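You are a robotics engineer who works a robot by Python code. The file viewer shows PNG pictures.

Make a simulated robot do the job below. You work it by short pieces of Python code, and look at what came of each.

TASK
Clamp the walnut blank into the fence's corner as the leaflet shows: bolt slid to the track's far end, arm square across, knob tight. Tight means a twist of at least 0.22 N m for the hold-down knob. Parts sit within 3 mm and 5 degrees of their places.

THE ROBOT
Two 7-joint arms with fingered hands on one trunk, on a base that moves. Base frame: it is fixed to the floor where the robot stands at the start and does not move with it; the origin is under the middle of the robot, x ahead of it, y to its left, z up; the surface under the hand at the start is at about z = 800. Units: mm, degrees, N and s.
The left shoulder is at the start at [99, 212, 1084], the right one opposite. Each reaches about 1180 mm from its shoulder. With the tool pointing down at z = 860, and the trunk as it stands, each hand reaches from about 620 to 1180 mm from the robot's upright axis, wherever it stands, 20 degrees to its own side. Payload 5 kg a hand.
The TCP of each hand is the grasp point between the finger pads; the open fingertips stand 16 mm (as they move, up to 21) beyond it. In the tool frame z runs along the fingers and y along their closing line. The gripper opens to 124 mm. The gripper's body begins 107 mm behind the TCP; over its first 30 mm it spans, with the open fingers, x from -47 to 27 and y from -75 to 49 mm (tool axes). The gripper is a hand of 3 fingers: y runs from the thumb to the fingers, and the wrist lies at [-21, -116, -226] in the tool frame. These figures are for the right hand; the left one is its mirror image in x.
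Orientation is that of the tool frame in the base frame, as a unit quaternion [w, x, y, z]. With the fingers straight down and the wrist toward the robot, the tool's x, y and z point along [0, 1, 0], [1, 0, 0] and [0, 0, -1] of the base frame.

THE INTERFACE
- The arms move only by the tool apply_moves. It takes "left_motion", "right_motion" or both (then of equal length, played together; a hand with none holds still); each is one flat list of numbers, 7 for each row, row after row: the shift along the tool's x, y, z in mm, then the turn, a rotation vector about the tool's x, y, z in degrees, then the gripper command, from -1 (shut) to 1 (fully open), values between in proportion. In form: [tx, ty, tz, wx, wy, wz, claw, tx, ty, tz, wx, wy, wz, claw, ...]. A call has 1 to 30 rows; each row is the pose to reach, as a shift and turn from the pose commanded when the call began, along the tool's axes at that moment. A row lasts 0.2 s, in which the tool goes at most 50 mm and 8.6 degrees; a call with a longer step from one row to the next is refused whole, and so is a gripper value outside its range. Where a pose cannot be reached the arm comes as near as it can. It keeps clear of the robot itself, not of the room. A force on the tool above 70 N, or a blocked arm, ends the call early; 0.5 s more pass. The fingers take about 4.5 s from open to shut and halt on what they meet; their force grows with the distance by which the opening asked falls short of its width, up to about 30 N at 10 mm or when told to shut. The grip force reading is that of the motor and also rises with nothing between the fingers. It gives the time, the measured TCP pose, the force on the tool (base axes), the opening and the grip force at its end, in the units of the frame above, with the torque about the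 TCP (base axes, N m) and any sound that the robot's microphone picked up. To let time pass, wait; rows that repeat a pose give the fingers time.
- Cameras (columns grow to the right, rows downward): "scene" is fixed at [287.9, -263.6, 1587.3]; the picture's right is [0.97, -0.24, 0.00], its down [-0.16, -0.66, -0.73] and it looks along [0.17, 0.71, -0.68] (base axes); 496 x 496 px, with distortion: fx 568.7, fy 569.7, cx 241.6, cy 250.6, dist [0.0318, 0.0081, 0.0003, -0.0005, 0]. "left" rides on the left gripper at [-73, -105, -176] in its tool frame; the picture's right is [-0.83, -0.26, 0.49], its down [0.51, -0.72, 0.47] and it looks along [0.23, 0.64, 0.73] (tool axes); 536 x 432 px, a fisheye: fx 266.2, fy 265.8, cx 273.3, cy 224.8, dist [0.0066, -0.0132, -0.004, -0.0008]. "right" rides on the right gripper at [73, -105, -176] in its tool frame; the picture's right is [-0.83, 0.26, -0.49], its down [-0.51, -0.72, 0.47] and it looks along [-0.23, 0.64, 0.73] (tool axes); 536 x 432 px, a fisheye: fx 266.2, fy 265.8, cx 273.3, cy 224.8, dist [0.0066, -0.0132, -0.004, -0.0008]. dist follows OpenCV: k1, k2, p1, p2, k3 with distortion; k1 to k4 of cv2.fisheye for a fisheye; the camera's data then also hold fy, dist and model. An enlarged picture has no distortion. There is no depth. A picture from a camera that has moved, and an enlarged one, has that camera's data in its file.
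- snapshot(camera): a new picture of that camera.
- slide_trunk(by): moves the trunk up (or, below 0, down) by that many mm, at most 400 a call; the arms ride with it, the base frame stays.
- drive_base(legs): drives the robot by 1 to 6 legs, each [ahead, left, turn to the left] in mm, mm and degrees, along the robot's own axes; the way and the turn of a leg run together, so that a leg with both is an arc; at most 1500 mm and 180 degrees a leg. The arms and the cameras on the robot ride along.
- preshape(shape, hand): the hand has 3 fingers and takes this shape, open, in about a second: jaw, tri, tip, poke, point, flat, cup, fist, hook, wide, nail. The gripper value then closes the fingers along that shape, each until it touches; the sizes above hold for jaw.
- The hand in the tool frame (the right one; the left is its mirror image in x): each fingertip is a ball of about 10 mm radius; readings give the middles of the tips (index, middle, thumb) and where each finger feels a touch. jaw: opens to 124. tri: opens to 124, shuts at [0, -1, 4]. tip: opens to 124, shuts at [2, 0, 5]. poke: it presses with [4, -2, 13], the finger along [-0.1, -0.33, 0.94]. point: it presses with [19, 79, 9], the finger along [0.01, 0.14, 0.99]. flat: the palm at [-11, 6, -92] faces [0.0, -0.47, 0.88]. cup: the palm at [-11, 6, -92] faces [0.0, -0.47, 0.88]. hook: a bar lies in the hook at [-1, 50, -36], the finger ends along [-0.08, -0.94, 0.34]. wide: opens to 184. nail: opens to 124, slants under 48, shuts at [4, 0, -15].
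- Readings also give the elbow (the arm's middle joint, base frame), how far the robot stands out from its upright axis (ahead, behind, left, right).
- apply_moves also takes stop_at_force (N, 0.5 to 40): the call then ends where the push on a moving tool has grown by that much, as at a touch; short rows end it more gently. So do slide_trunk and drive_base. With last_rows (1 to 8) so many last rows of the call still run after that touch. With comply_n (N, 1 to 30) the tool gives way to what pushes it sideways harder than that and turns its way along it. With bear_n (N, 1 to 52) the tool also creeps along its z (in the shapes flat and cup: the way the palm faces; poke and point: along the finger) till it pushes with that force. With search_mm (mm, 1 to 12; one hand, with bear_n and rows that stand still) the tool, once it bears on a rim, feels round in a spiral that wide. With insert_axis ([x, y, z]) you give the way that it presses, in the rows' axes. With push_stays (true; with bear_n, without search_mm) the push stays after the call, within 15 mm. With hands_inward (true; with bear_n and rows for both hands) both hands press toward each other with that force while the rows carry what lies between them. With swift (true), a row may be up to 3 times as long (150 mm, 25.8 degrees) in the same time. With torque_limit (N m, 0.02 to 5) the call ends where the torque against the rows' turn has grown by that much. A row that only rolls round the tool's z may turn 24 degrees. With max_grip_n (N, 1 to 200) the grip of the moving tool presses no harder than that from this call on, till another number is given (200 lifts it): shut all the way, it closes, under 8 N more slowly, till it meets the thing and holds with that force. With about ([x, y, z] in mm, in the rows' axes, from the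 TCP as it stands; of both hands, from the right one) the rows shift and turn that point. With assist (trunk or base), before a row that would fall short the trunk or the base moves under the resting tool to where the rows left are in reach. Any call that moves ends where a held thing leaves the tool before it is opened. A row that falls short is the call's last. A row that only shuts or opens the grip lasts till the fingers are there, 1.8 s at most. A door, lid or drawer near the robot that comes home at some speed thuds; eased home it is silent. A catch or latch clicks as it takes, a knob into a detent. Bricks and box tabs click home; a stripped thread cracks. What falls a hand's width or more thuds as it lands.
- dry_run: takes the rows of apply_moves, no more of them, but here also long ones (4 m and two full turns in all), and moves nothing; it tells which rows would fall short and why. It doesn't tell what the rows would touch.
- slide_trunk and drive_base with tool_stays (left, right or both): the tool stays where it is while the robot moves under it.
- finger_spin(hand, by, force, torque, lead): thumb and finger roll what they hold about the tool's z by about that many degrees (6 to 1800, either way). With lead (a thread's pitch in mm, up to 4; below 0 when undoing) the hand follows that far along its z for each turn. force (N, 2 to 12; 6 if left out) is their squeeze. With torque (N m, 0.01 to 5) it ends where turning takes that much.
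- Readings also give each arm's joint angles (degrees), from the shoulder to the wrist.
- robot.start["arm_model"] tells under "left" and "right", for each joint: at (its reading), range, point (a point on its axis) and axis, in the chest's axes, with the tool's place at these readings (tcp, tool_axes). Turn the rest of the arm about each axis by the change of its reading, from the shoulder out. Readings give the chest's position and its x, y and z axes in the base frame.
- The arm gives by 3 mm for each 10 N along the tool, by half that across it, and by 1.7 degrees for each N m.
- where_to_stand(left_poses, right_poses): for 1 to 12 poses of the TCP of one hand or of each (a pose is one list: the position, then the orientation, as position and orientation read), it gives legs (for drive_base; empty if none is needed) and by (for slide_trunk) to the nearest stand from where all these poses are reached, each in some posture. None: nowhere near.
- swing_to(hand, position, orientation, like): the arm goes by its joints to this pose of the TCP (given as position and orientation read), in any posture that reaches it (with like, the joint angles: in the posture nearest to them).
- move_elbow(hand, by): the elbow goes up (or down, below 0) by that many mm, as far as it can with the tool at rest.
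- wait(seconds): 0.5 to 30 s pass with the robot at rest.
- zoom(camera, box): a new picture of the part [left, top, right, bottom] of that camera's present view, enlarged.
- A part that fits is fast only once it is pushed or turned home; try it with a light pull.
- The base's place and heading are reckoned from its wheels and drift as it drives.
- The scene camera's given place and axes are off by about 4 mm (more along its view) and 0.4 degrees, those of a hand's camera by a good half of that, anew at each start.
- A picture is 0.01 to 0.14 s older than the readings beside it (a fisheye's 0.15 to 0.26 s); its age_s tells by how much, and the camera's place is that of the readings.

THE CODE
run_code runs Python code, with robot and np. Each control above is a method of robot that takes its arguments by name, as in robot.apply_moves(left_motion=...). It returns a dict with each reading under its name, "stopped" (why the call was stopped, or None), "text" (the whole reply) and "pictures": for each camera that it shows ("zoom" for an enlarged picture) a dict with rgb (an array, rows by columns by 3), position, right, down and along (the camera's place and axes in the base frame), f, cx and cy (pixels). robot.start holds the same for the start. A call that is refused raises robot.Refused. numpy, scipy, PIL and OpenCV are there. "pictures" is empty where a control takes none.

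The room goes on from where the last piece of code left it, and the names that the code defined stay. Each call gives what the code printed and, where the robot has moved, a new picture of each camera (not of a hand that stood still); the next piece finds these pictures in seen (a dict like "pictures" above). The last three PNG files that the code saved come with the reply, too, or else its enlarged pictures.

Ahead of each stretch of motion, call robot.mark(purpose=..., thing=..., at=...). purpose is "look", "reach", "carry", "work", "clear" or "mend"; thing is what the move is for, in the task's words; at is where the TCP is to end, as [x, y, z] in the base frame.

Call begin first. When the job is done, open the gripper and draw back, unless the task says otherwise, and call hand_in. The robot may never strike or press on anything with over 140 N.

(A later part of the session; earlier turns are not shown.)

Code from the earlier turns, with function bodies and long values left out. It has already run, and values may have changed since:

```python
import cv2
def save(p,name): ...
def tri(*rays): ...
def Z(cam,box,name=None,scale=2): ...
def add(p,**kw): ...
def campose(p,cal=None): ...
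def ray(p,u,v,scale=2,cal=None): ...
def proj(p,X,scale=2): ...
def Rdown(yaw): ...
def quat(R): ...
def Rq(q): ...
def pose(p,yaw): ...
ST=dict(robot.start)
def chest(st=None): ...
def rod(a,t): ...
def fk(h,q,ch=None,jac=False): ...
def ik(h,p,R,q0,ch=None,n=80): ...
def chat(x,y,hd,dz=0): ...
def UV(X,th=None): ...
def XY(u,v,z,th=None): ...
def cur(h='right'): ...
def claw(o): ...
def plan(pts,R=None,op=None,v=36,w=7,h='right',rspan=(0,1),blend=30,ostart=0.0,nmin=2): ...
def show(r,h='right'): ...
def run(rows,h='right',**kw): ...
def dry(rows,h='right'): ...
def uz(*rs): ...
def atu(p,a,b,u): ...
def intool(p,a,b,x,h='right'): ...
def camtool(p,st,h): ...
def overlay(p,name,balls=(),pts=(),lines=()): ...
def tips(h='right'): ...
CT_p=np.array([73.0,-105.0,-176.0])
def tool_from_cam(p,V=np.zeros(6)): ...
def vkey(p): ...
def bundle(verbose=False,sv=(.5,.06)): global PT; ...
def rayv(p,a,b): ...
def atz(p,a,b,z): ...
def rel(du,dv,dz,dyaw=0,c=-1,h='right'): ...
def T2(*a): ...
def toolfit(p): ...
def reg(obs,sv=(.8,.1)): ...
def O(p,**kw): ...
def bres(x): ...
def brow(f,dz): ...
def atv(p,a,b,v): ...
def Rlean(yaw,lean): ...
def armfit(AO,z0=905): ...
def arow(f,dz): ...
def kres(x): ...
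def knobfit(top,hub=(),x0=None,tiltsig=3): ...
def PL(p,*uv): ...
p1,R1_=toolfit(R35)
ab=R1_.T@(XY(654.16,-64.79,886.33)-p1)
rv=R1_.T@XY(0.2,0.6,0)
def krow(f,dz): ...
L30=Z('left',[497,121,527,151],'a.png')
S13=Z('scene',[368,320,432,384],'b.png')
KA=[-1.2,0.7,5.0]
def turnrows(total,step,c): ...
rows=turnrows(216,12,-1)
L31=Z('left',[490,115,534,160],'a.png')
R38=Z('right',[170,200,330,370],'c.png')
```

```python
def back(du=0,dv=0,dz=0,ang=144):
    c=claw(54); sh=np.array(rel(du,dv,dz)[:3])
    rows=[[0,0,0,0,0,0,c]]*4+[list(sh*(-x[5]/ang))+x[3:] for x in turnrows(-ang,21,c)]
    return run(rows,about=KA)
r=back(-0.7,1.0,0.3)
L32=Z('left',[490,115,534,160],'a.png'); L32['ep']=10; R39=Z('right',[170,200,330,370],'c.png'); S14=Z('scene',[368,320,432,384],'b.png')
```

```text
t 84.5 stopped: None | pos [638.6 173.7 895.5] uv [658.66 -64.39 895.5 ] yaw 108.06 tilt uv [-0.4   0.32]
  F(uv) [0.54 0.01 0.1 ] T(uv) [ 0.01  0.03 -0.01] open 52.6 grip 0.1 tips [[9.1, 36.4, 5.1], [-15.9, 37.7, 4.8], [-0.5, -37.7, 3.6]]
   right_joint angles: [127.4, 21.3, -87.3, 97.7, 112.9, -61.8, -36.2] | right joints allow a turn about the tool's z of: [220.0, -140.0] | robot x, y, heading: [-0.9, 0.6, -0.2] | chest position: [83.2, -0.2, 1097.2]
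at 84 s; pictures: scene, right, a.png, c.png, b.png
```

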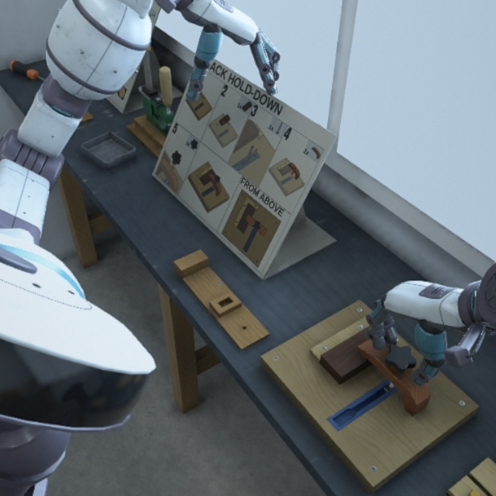

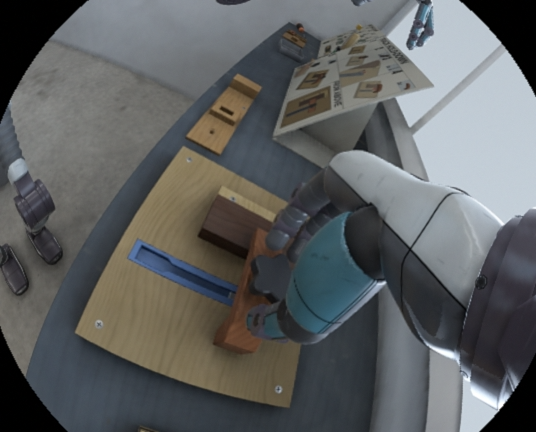

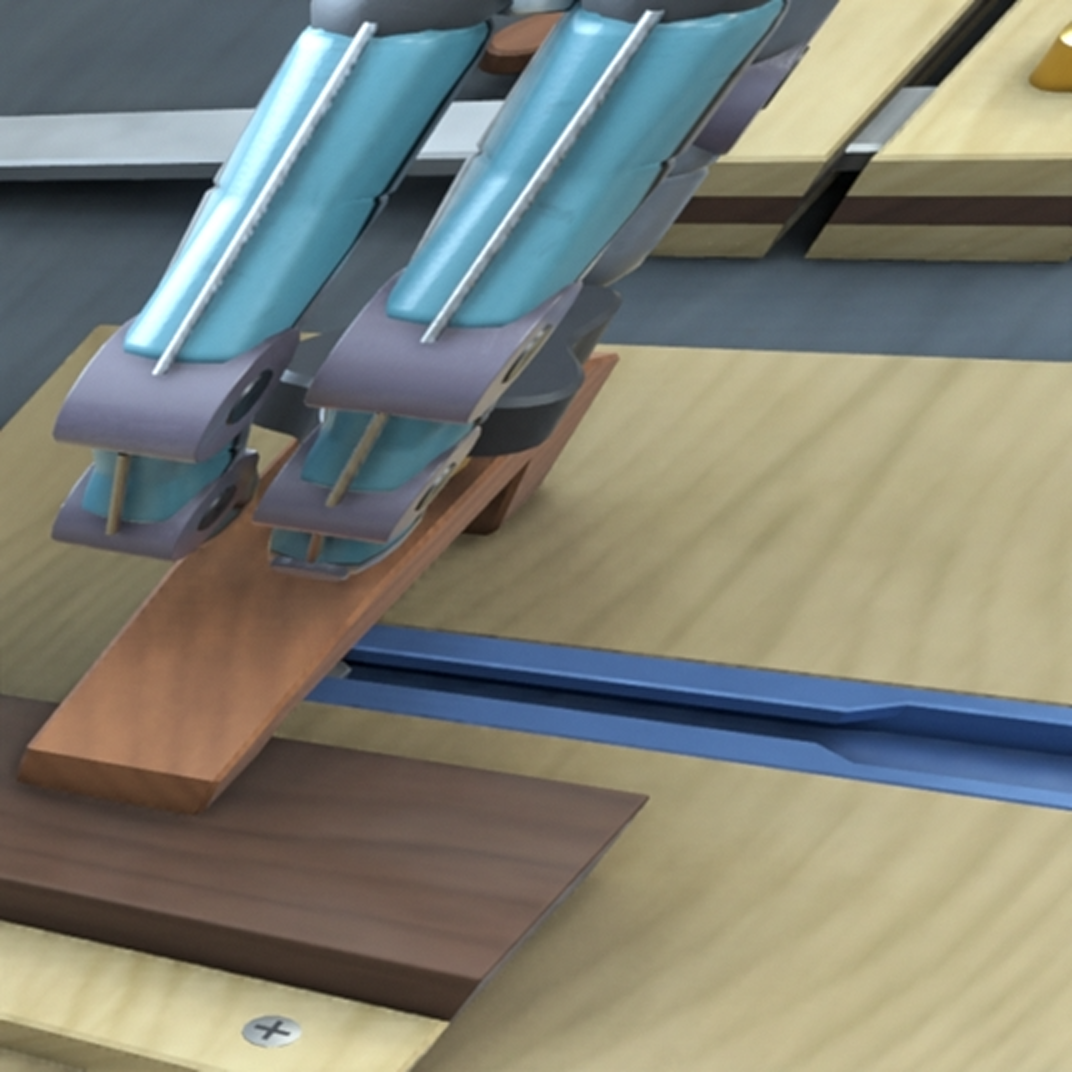

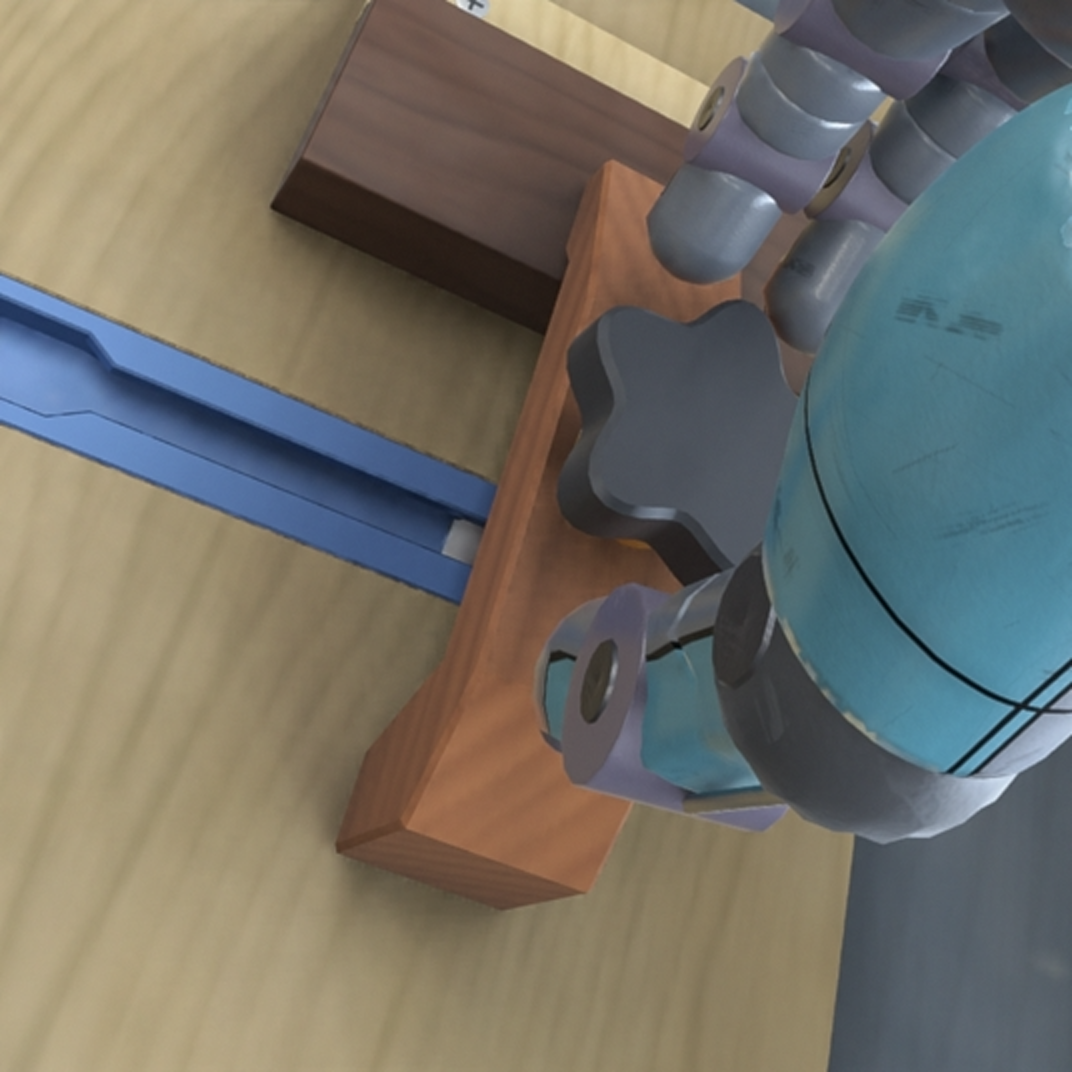

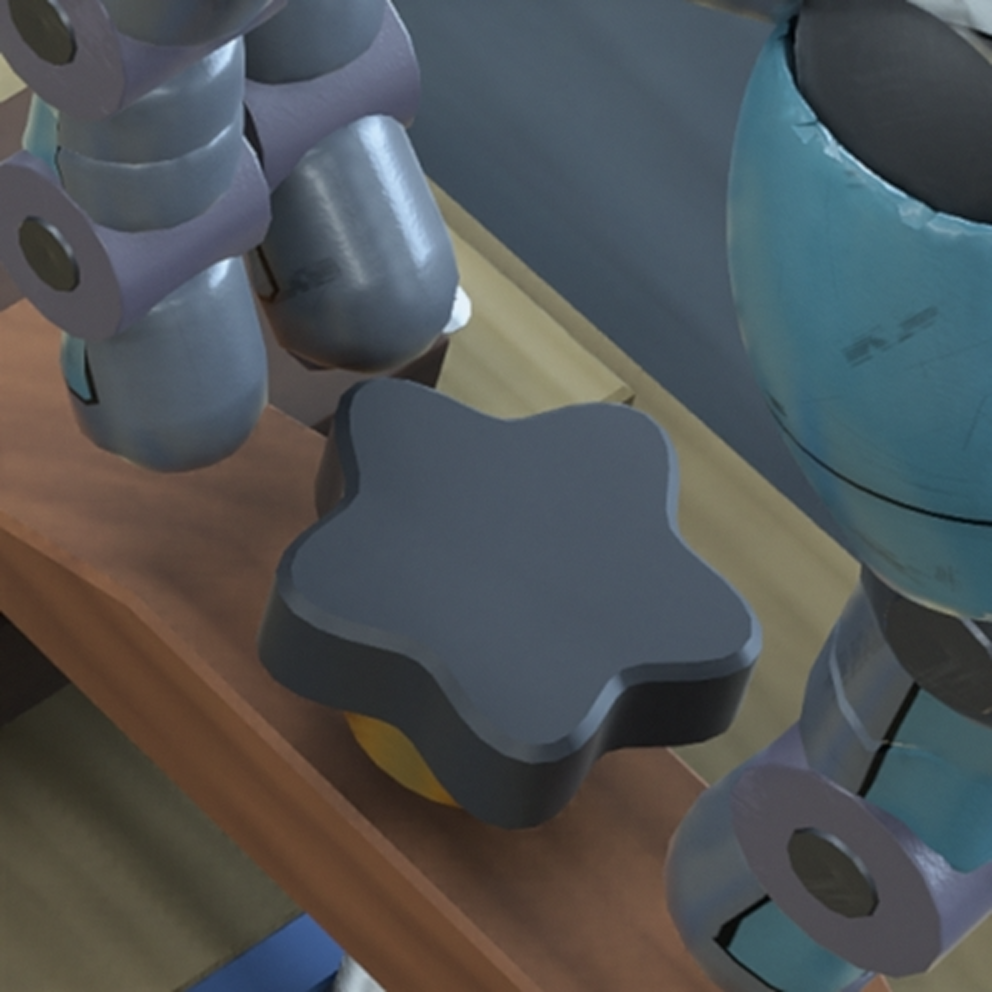

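```python
def grip(du=0,dv=0,dz=0,n=12):
    return run([rel(du,dv,dz,0,claw(44)),rel(du,dv,dz,0,-1)],max_grip_n=n)
def stroke(ang=144,step=16,lim=0.18):
    return run(turnrows(ang,step,-1),about=KA,bear_n=2,torque_limit=lim)
kx=knobfit(PL(S14,(390,379),(515,420),(615,403),(662,440),(668,525),(749,628),(735,657),(620,669),(535,744),(495,727),(425,645),(310,602),(293,575),(358,490),(352,415)),(),[657,-64,900.5],0.3)
r=grip(-1.9,-0.7,0.7)
r=stroke()
L33=Z('left',[490,115,534,160],'a.png'); R40=Z('right',[170,200,330,370],'c.png')
```

```text
knob top [655.09 -65.82 903.24] tilt [ 0.1  -0.01] phase 11.453481104773978 cost 3.0 hub bottom [655.09 -65.78 877.34]
t 86.2 stopped: None | pos [634.4 171.8 896.3] uv [654.06 -64.68 896.3 ] yaw 107.94 tilt uv [-0.65  0.25]
  F(uv) [0.   0.85 0.2 ] T(uv) [ 0.01 -0.   -0.01] open 28.0 grip 8.9 tips [[8.0, 23.1, 5.1], [-16.1, 23.2, 5.2], [0.0, -25.0, 2.7]]
   right_touch: [[5.3, 17.0, 5.2], [-9.6, 18.1, 5.2], [-0.4, -17.3, 2.5]] | right_joint angles: [127.4, 21.5, -87.3, 98.1, 112.8, -61.8, -35.8] | right joints allow a turn about the tool's z of: [220.0, -140.0] | robot x, y, heading: [-0.9, 0.6, -0.2] | chest position: [83.0, -0.3, 1097.2]
t 88.9 stopped: None | pos [636.7 174.1 896.1] uv [657.03 -63.34 896.1 ] yaw -36.10 tilt uv [-0.59  0.17]
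  F(uv) [ 1.16 -0.33  2.3 ] T(uv) [-0.07 -0.04  0.  ] open 27.5 grip 12.5 tips [[8.8, 22.6, 4.5], [-15.5, 22.3, 4.5], [0.5, -26.4, 4.2]]
   right_touch: [[4.8, 17.4, 4.7], [-10.9, 17.3, 4.1], [-0.5, -16.7, 3.3]] | right_joint angles: [136.7, 4.5, -95.3, 105.2, 73.2, -109.1, 132.8] | right joints allow a turn about the tool's z of: [50.0, -290.0] | robot x, y, heading: [-0.9, 0.6, -0.2] | chest position: [82.9, -0.2, 1097.3]
at 89 s; pictures: scene, right, a.png, c.png
```

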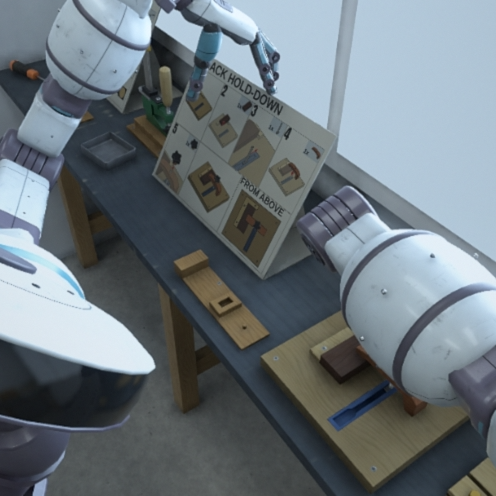

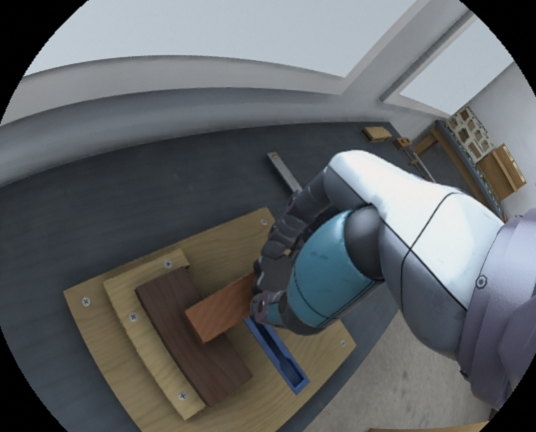

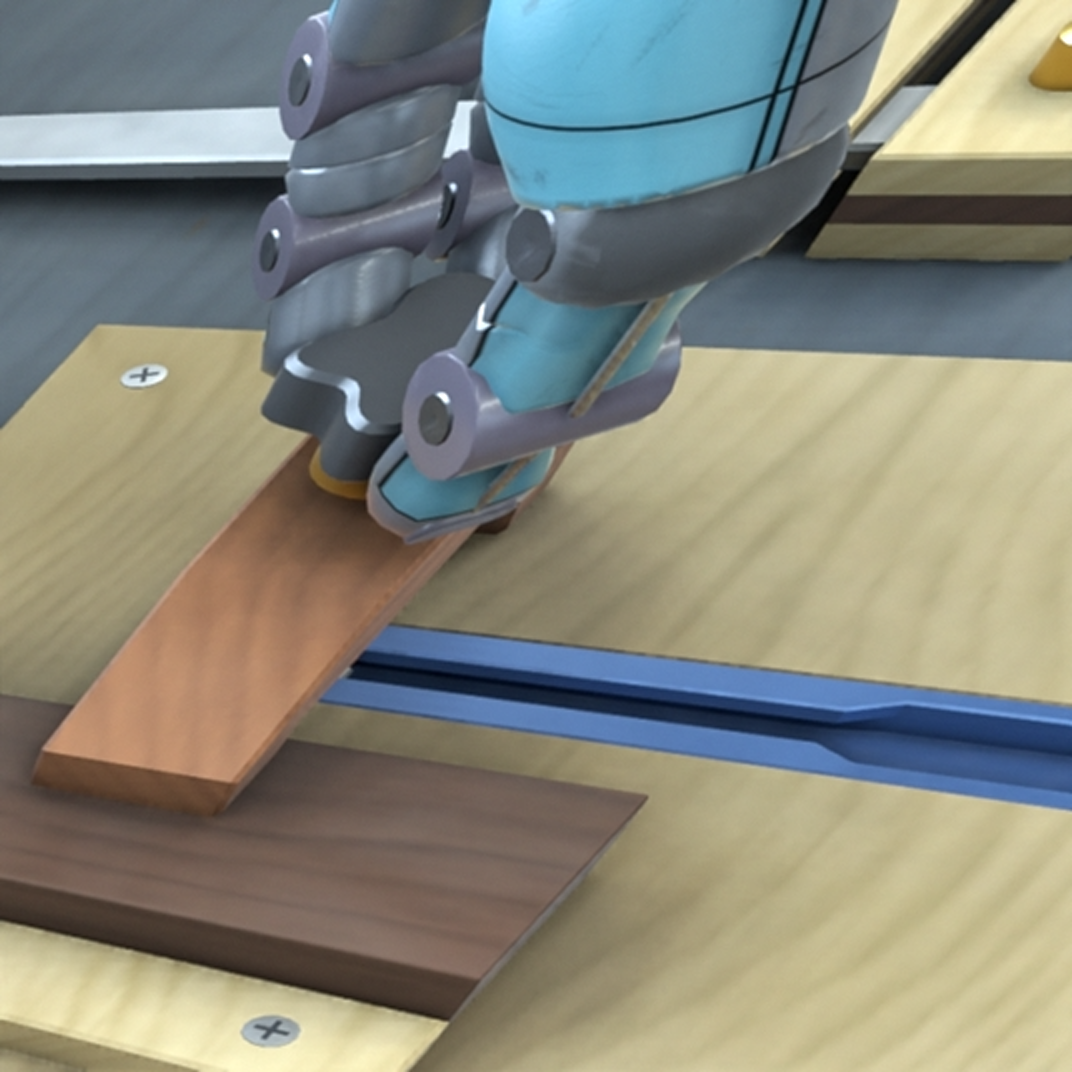

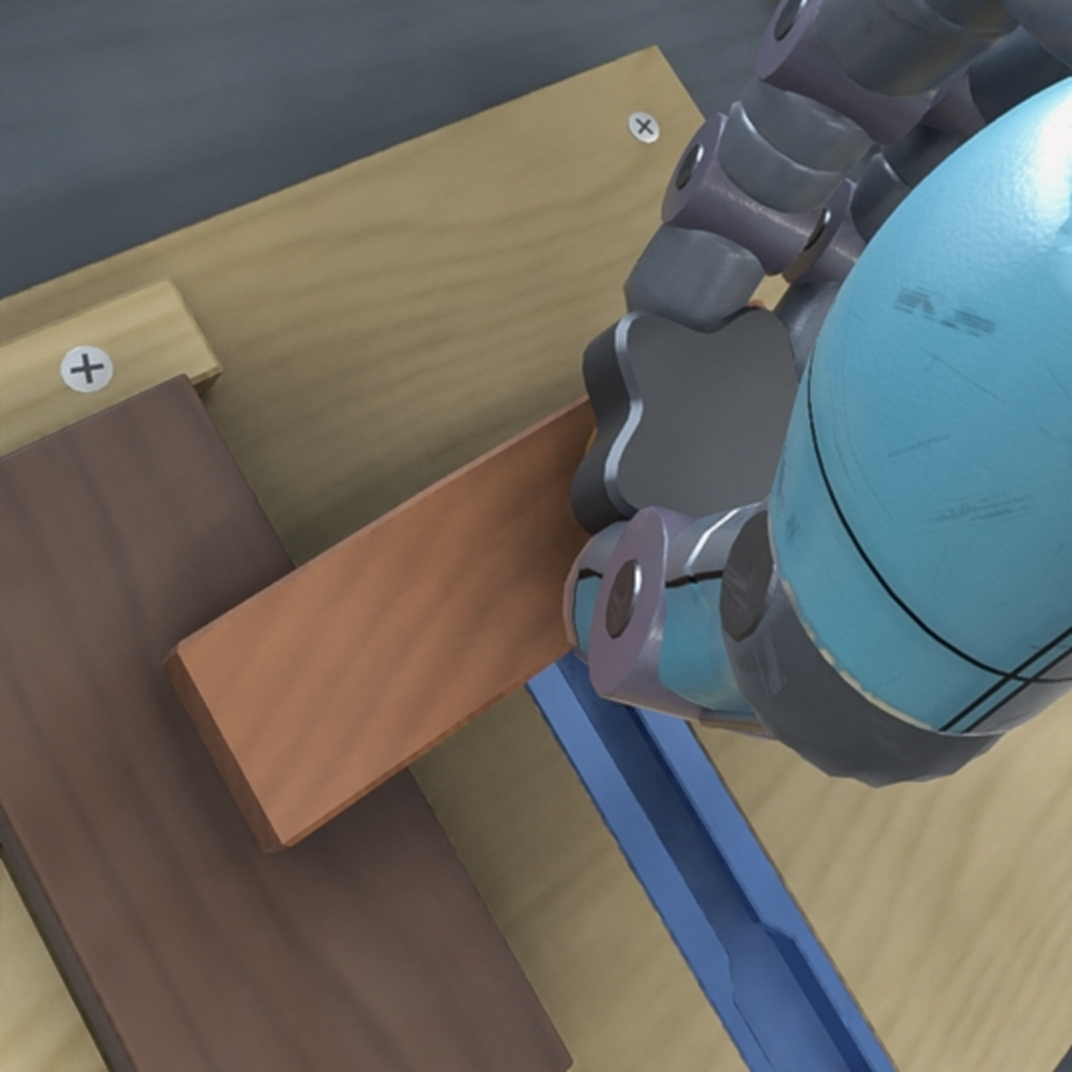

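```python
def gray(p): return cv2.resize(cv2.cvtColor(np.asarray(p['rgb']).astype(np.uint8),cv2.COLOR_RGB2GRAY),None,fx=2,fy=2,interpolation=cv2.INTER_CUBIC)
def col(p): return cv2.resize(np.asarray(p['rgb']).astype(np.uint8),None,fx=2,fy=2,interpolation=cv2.INTER_CUBIC)
def match(ref,p,box,m=45):
    a,b=col(ref),col(p); x0,y0,x1,y1=box; X0,Y0=max(0,x0-m),max(0,y0-m)
    s=cv2.matchTemplate(b[Y0:y1+m,X0:x1+m],a[y0:y1,x0:x1],cv2.TM_CCOEFF_NORMED); _,v,_,l=cv2.minMaxLoc(s); return np.array([X0+l[0]-x0,Y0+l[1]-y0]),round(v,2)
def check(name='a.png'):
    p=Z('left',[490,115,534,160],name); f,_=match(L31,p,(560,770,680,850))
    print('  shifts vs first stroke, px (6 px/mm, right = nearer):',{k:(match(L31,p,b)[0]-f,match(L31,p,b)[1]) for k,b in dict(nose=(150,745,250,825),knob=(238,345,345,440),heel=(470,510,520,545)).items()})
r=run([rel(1.2,0,0),rel(2.3,0,0)]); check('b.png')
r=back(0,0,0.5)
S15=Z('scene',[368,320,432,384],'c.png')
r=grip(); r=stroke(); check()
```

```text
t 89.8 stopped: None | pos [638.7 175.2 895.6] uv [659.29 -63.03 895.6 ] yaw -36.00 tilt uv [-0.58  0.05]
  F(uv) [0.21 0.56 2.5 ] T(uv) [-0.   -0.01  0.02] open 27.8 grip 10.8 tips [[7.9, 22.5, 5.2], [-15.5, 22.3, 4.5], [1.0, -26.0, 3.7]]
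   right_touch: [[5.2, 17.3, 4.7], [-10.8, 16.9, 5.6], [0.2, -17.0, 3.7]] | right_joint angles: [140.9, 4.0, -98.4, 104.9, 76.5, -105.6, 133.4] | right joints allow a turn about the tool's z of: [50.0, -290.0] | robot x, y, heading: [-0.9, 0.6, -0.2] | chest position: [84.6, -0.7, 1092.0]
  shifts vs first stroke, px (6 px/mm, right = nearer): {'nose': (array([19,  2]), 1.0), 'knob': (array([9, 6]), 0.96), 'heel': (array([12,  0]), 0.96)}
t 94.1 stopped: None | pos [637.1 171.5 896. ] uv [656.48 -65.92 896.  ] yaw 107.60 tilt uv [-0.54  0.23]
  F(uv) [-0.8  -0.13 -0.2 ] T(uv) [0.01 0.05 0.02] open 53.5 grip 0.1 tips [[8.5, 37.2, 5.0], [-14.8, 36.7, 5.3], [-0.8, -38.3, 3.9]]
   right_joint angles: [128.3, 21.5, -87.7, 97.9, 113.4, -61.6, -35.9] | right joints allow a turn about the tool's z of: [220.0, -140.0] | robot x, y, heading: [-0.9, 0.6, -0.2] | chest position: [84.8, 0.4, 1094.0]
t 96.6 stopped: None | pos [637.6 172.2 896.1] uv [657.19 -65.44 896.1 ] yaw 107.72 tilt uv [-0.42  0.21]
  F(uv) [-0.46 -0.36  0.4 ] T(uv) [0.05 0.01 0.01] open 29.7 grip 8.3 tips [[9.2, 25.2, 4.4], [-15.9, 20.3, 4.1], [0.7, -28.2, 3.4]]
   right_mean force: [0.0, 0.29, -0.09] | right_touch: [[3.4, 19.0, 5.2], [-10.7, 13.6, 4.6], [0.0, -18.5, 3.2]] | right_joint angles: [128.3, 21.4, -87.6, 97.9, 113.3, -61.6, -35.9] | right joints allow a turn about the tool's z of: [220.0, -140.0] | robot x, y, heading: [-0.9, 0.6, -0.2] | chest position: [84.9, 0.4, 1094.0]
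t 99.2 stopped: None | pos [637.5 173.8 894.8] uv [657.67 -63.91 894.8 ] yaw -35.85 tilt uv [-0.52  0.52]
  F(uv) [-0.67 -0.07  3.  ] T(uv) [0.03 0.04 0.03] open 29.0 grip 12.0 tips [[9.5, 24.7, 3.9], [-14.7, 20.2, 4.8], [0.9, -25.4, 2.9]]
   right_touch: [[3.9, 19.9, 3.6], [-11.2, 14.2, 5.4], [0.0, -17.9, 3.0]] | right_joint angles: [138.5, 4.5, -96.3, 105.1, 74.5, -107.6, 132.9] | right joints allow a turn about the tool's z of: [50.0, -290.0] | robot x, y, heading: [-0.9, 0.6, -0.2] | chest position: [84.7, 0.5, 1094.0]
  shifts vs first stroke, px (6 px/mm, right = nearer): {'nose': (array([7, 2]), 1.0), 'knob': (array([-7, 16]), 0.82), 'heel': (array([2, 6]), 0.89)}
at 99 s; pictures: scene, b.png, c.png, a.png
```

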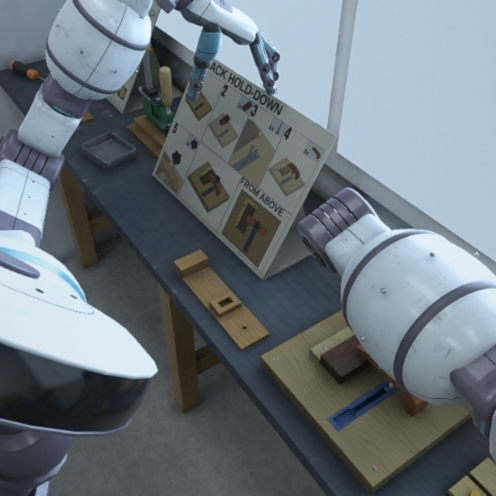

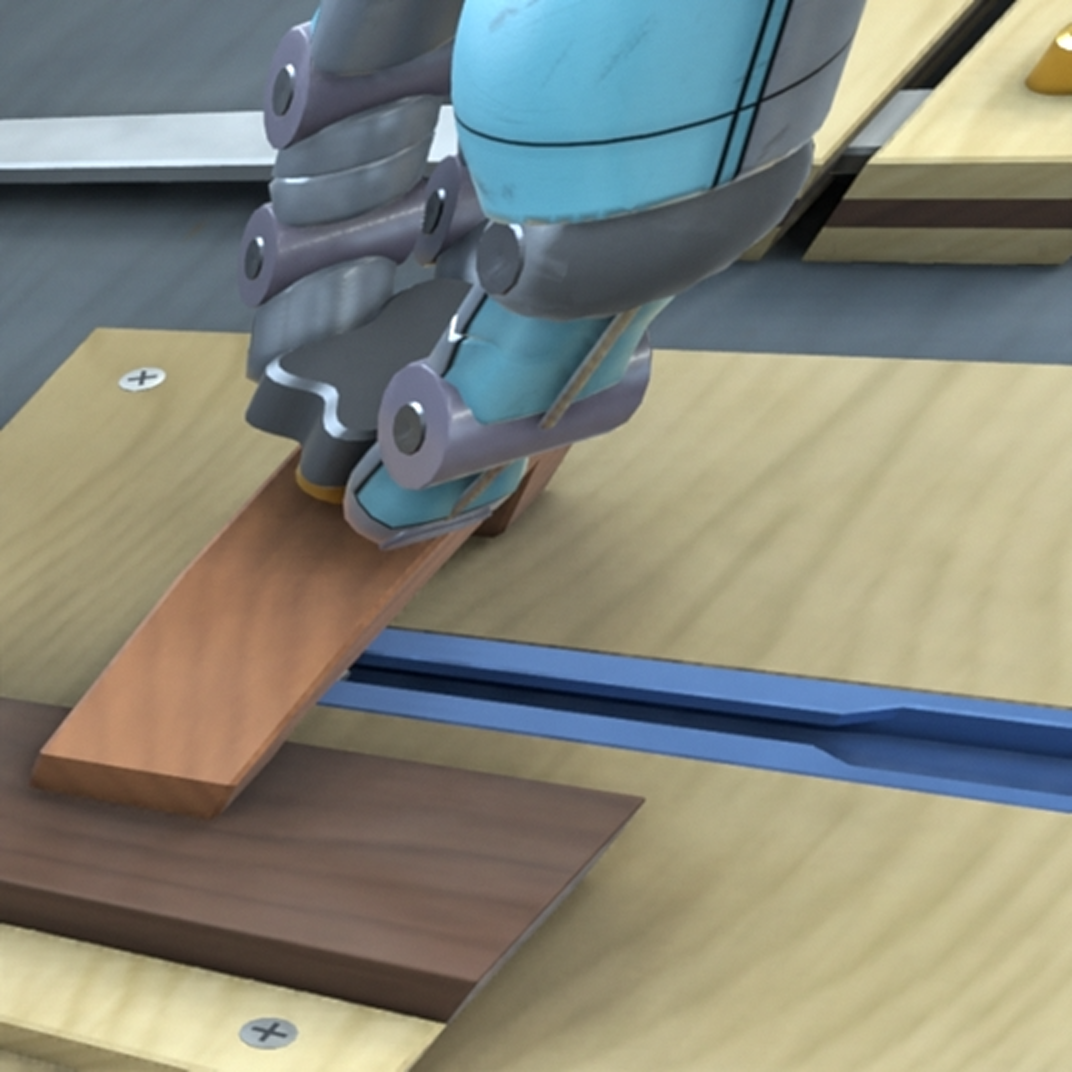

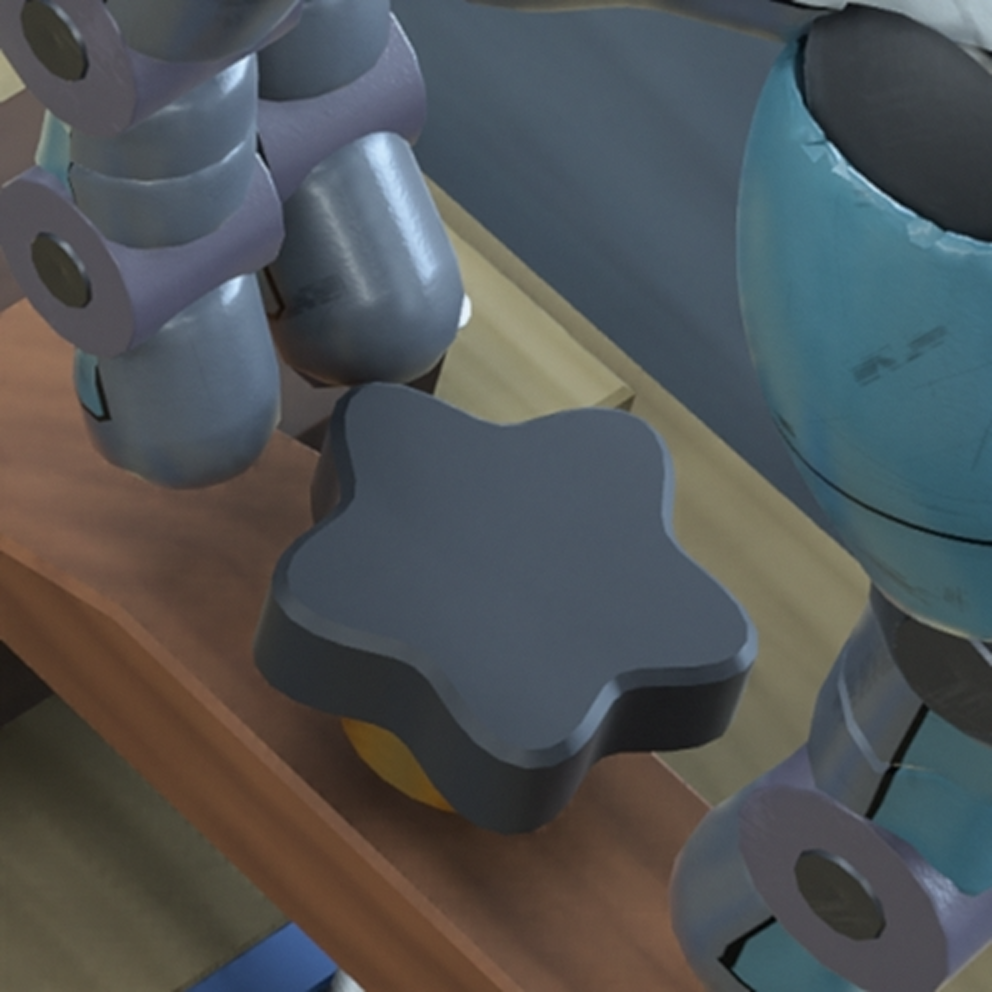

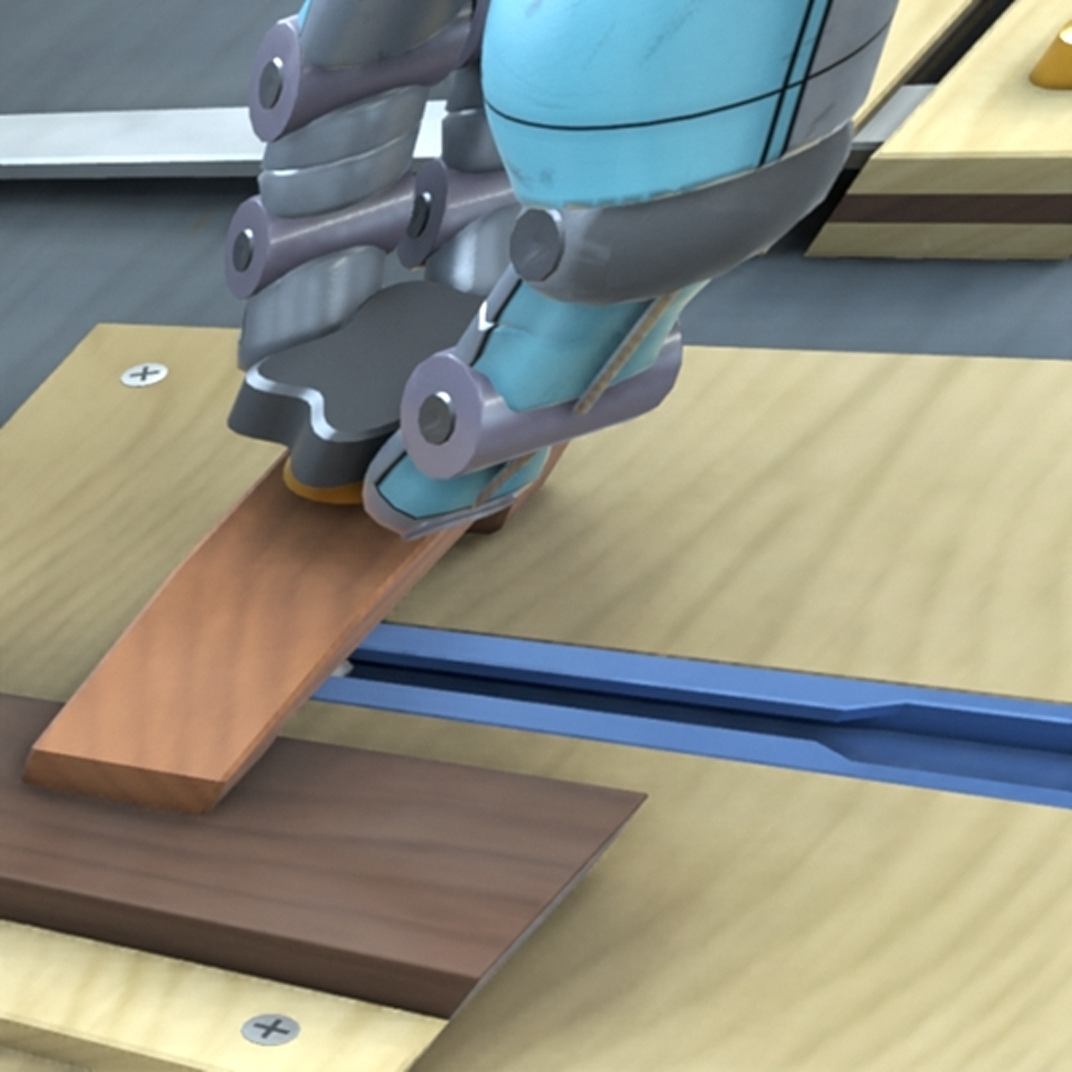

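```python
TOT=504
def phase_err():
    t=ST['right_fingertips']; return float(np.clip((t[0][1]-t[1][1]-0.5)*0.8,-4,4))
for i in range(3):
    a=144+phase_err()
    r=back(0,0,0.5,ang=a)
    if r['stopped']: break
    Sx=Z('scene',[368,320,432,384],'c.png'); print('  knob in scene vs S14',match(S14,Sx,(420,600,770,830)))
    r=grip()
    if r['stopped'] or not 24<r['right_opening']<33: break
    y0=np.degrees(np.arctan2(cur()[1][1,1],cur()[1][0,1])); a=y0+36
    r=stroke(a); check(); TOT+=a
    if r['stopped']: break
print(TOT)
```

```text
t 103.5 stopped: None | pos [636.4 172.4 895.8] uv [656.14 -64.83 895.8 ] yaw 110.98 tilt uv [-0.66  0.24]
  F(uv) [-0.13 -0.06 -0.7 ] T(uv) [0.   0.01 0.02] open 54.0 grip 0.1 tips [[8.1, 37.3, 5.6], [-15.9, 37.1, 5.3], [-0.9, -37.5, 3.3]]
   right_joint angles: [125.7, 20.7, -84.8, 96.7, 112.9, -65.2, -38.9] | right joints allow a turn about the tool's z of: [220.0, -140.0] | robot x, y, heading: [-0.9, 0.6, -0.2] | chest position: [83.8, -0.5, 1095.9]
  knob in scene vs S14 (array([-1,  5]), 0.97)
t 105.8 stopped: None | pos [636.3 172.5 895.4] uv [656.09 -64.7  895.4 ] yaw 110.98 tilt uv [-0.66  0.24]
  F(uv) [-0.48 -0.14  0.4 ] T(uv) [ 0.    0.   -0.02] open 30.5 grip 8.6 tips [[9.4, 26.7, 5.5], [-15.7, 21.3, 3.8], [-0.5, -25.2, 2.8]]
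   right_mean force: [0.08, 0.1, -0.1] | right_touch: [[4.0, 19.8, 4.8], [-11.1, 16.2, 3.9], [-0.8, -17.2, 3.3]] | right_joint angles: [125.6, 20.6, -84.8, 96.6, 112.9, -65.2, -38.9] | right joints allow a turn about the tool's z of: [220.0, -140.0] | robot x, y, heading: [-0.9, 0.6, -0.2] | chest position: [83.5, -0.6, 1095.9]
t 108.7 stopped: None | pos [639.  174.9 895.2] uv [659.46 -63.41 895.2 ] yaw -35.74 tilt uv [-0.49  0.29]
  F(uv) [-0.92 -0.72  2.1 ] T(uv) [0.05 0.05 0.03] open 28.8 grip 12.2 tips [[8.5, 25.6, 5.0], [-15.3, 21.9, 5.0], [-0.5, -25.2, 2.8]]
   right_touch: [[4.1, 19.8, 4.9], [-9.9, 15.5, 5.3], [0.0, -17.5, 3.0]] | right_joint angles: [134.0, 4.9, -92.5, 105.1, 70.5, -111.9, 131.3] | right joints allow a turn about the tool's z of: [50.0, -290.0] | robot x, y, heading: [-0.9, 0.6, -0.2] | chest position: [83.3, -0.7, 1095.9]
  shifts vs first stroke, px (6 px/mm, right = nearer): {'nose': (array([2, 1]), 1.0), 'knob': (array([-12,   9]), 0.98), 'heel': (array([2, 2]), 0.95)}
t 112.9 stopped: None | pos [637.1 173.8 894.1] uv [657.3  -63.77 894.1 ] yaw 110.73 tilt uv [-0.52  0.33]
  F(uv) [0.76 0.03 0.1 ] T(uv) [-0.03  0.    0.01] open 52.3 grip 0.1 tips [[9.1, 37.0, 4.7], [-15.9, 37.3, 5.1], [0.8, -37.7, 3.5]]
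   right_joint angles: [124.9, 20.6, -84.0, 96.9, 111.9, -65.5, -38.2] | right joints allow a turn about the tool's z of: [220.0, -140.0] | robot x, y, heading: [-0.9, 0.6, -0.2] | chest position: [83.6, 0.9, 1094.7]
  knob in scene vs S14 (array([-4, 10]), 0.99)
t 115.4 stopped: None | pos [637.1 173.6 893.7] uv [657.22 -63.95 893.7 ] yaw 110.51 tilt uv [-0.65  0.24]
  F(uv) [-0.71  0.38 -0.9 ] T(uv) [0.01 0.01 0.02] open 28.9 grip 8.3 tips [[9.5, 24.4, 5.5], [-15.9, 23.0, 3.7], [0.1, -26.0, 3.5]]
   right_mean force: [-0.02, -0.05, 0.2] | right_touch: [[5.4, 18.1, 5.0], [-10.0, 17.1, 4.9], [-2.0, -15.8, 2.8]] | right_joint angles: [124.9, 20.6, -84.0, 96.8, 111.9, -65.6, -38.0] | right joints allow a turn about the tool's z of: [220.0, -140.0] | robot x, y, heading: [-0.9, 0.6, -0.2] | chest position: [83.6, 0.8, 1094.7]
t 118.2 stopped: None | pos [639.7 174.8 893.6] uv [660.08 -63.75 893.6 ] yaw -35.90 tilt uv [-0.61  0.28]
  F(uv) [-0.29 -0.21  2.4 ] T(uv) [-0.05 -0.01  0.04] open 28.8 grip 12.0 tips [[9.5, 24.4, 5.5], [-15.9, 21.8, 4.2], [0.0, -25.2, 2.3]]
   right_touch: [[4.6, 18.0, 4.9], [-10.9, 16.3, 4.2], [-1.3, -17.9, 2.7]] | right_joint angles: [132.2, 4.8, -91.1, 105.1, 69.0, -113.7, 130.7] | right joints allow a turn about the tool's z of: [50.0, -290.0] | robot x, y, heading: [-0.9, 0.6, -0.2] | chest position: [83.6, 0.9, 1094.7]
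  shifts vs first stroke, px (6 px/mm, right = nearer): {'nose': (array([2, 1]), 1.0), 'knob': (array([-1, 11]), 0.9), 'heel': (array([ 40, -14]), 0.85)}
t 122.6 stopped: None | pos [637.  172.2 893. ] uv [656.63 -65.23 893.  ] yaw 109.70 tilt uv [-0.29  0.29]
  F(uv) [-0.97 -0.59 -0.8 ] T(uv) [0.03 0.03 0.  ] open 53.5 grip 0.0 tips [[8.6, 37.6, 5.2], [-16.1, 36.2, 4.4], [-0.2, -38.6, 3.5]]
   right_joint angles: [124.0, 20.8, -83.2, 97.2, 110.5, -65.6, -37.0] | right joints allow a turn about the tool's z of: [220.0, -140.0] | robot x, y, heading: [-1.0, 0.6, -0.2] | chest position: [83.8, -0.8, 1097.8]
  knob in scene vs S14 (array([-4, 12]), 0.98)
t 125.1 stopped: None | pos [636.7 170.8 892.1] uv [655.86 -66.43 892.1 ] yaw 109.70 tilt uv [-0.58 -0.  ]
  F(uv) [ 0.86 -0.54  0.  ] T(uv) [0.02 0.02 0.  ] open 28.3 grip 8.0 tips [[8.8, 21.3, 5.3], [-15.6, 19.5, 4.3], [0.7, -27.9, 3.4]]
   right_mean force: [0.15, 0.15, 0.2] | right_touch: [[4.2, 17.6, 5.0], [-11.2, 12.7, 4.7], [-0.1, -18.5, 3.1]] | right_joint angles: [124.1, 20.7, -83.3, 97.1, 110.5, -65.8, -36.8] | right joints allow a turn about the tool's z of: [220.0, -140.0] | robot x, y, heading: [-0.9, 0.6, -0.2] | chest position: [84.1, -0.6, 1097.7]
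t 128.0 stopped: None | pos [638.5 172.8 891.2] uv [658.25 -65.2  891.2 ] yaw -36.00 tilt uv [-0.39  0.42]
  F(uv) [-0.4   0.36  2.7 ] T(uv) [0.01 0.01 0.03] open 26.0 grip 11.8 tips [[8.8, 21.3, 5.3], [-15.6, 19.5, 4.3], [0.7, -27.9, 3.4]]
   right_touch: [[4.2, 17.3, 5.6], [-12.5, 12.3, 4.7], [-0.5, -20.9, 3.2]] | right_joint angles: [130.4, 4.9, -89.7, 105.2, 67.2, -115.0, 130.1] | right joints allow a turn about the tool's z of: [50.0, -290.0] | robot x, y, heading: [-0.9, 0.6, -0.2] | chest position: [84.0, -0.8, 1097.7]
  shifts vs first stroke, px (6 px/mm, right = nearer): {'nose': (array([10,  4]), 1.0), 'knob': (array([-6, 23]), 0.95), 'heel': (array([-33,  43]), 0.82)}
943.1805891835832
at 128 s; pictures: scene, right, c.png, a.png
```

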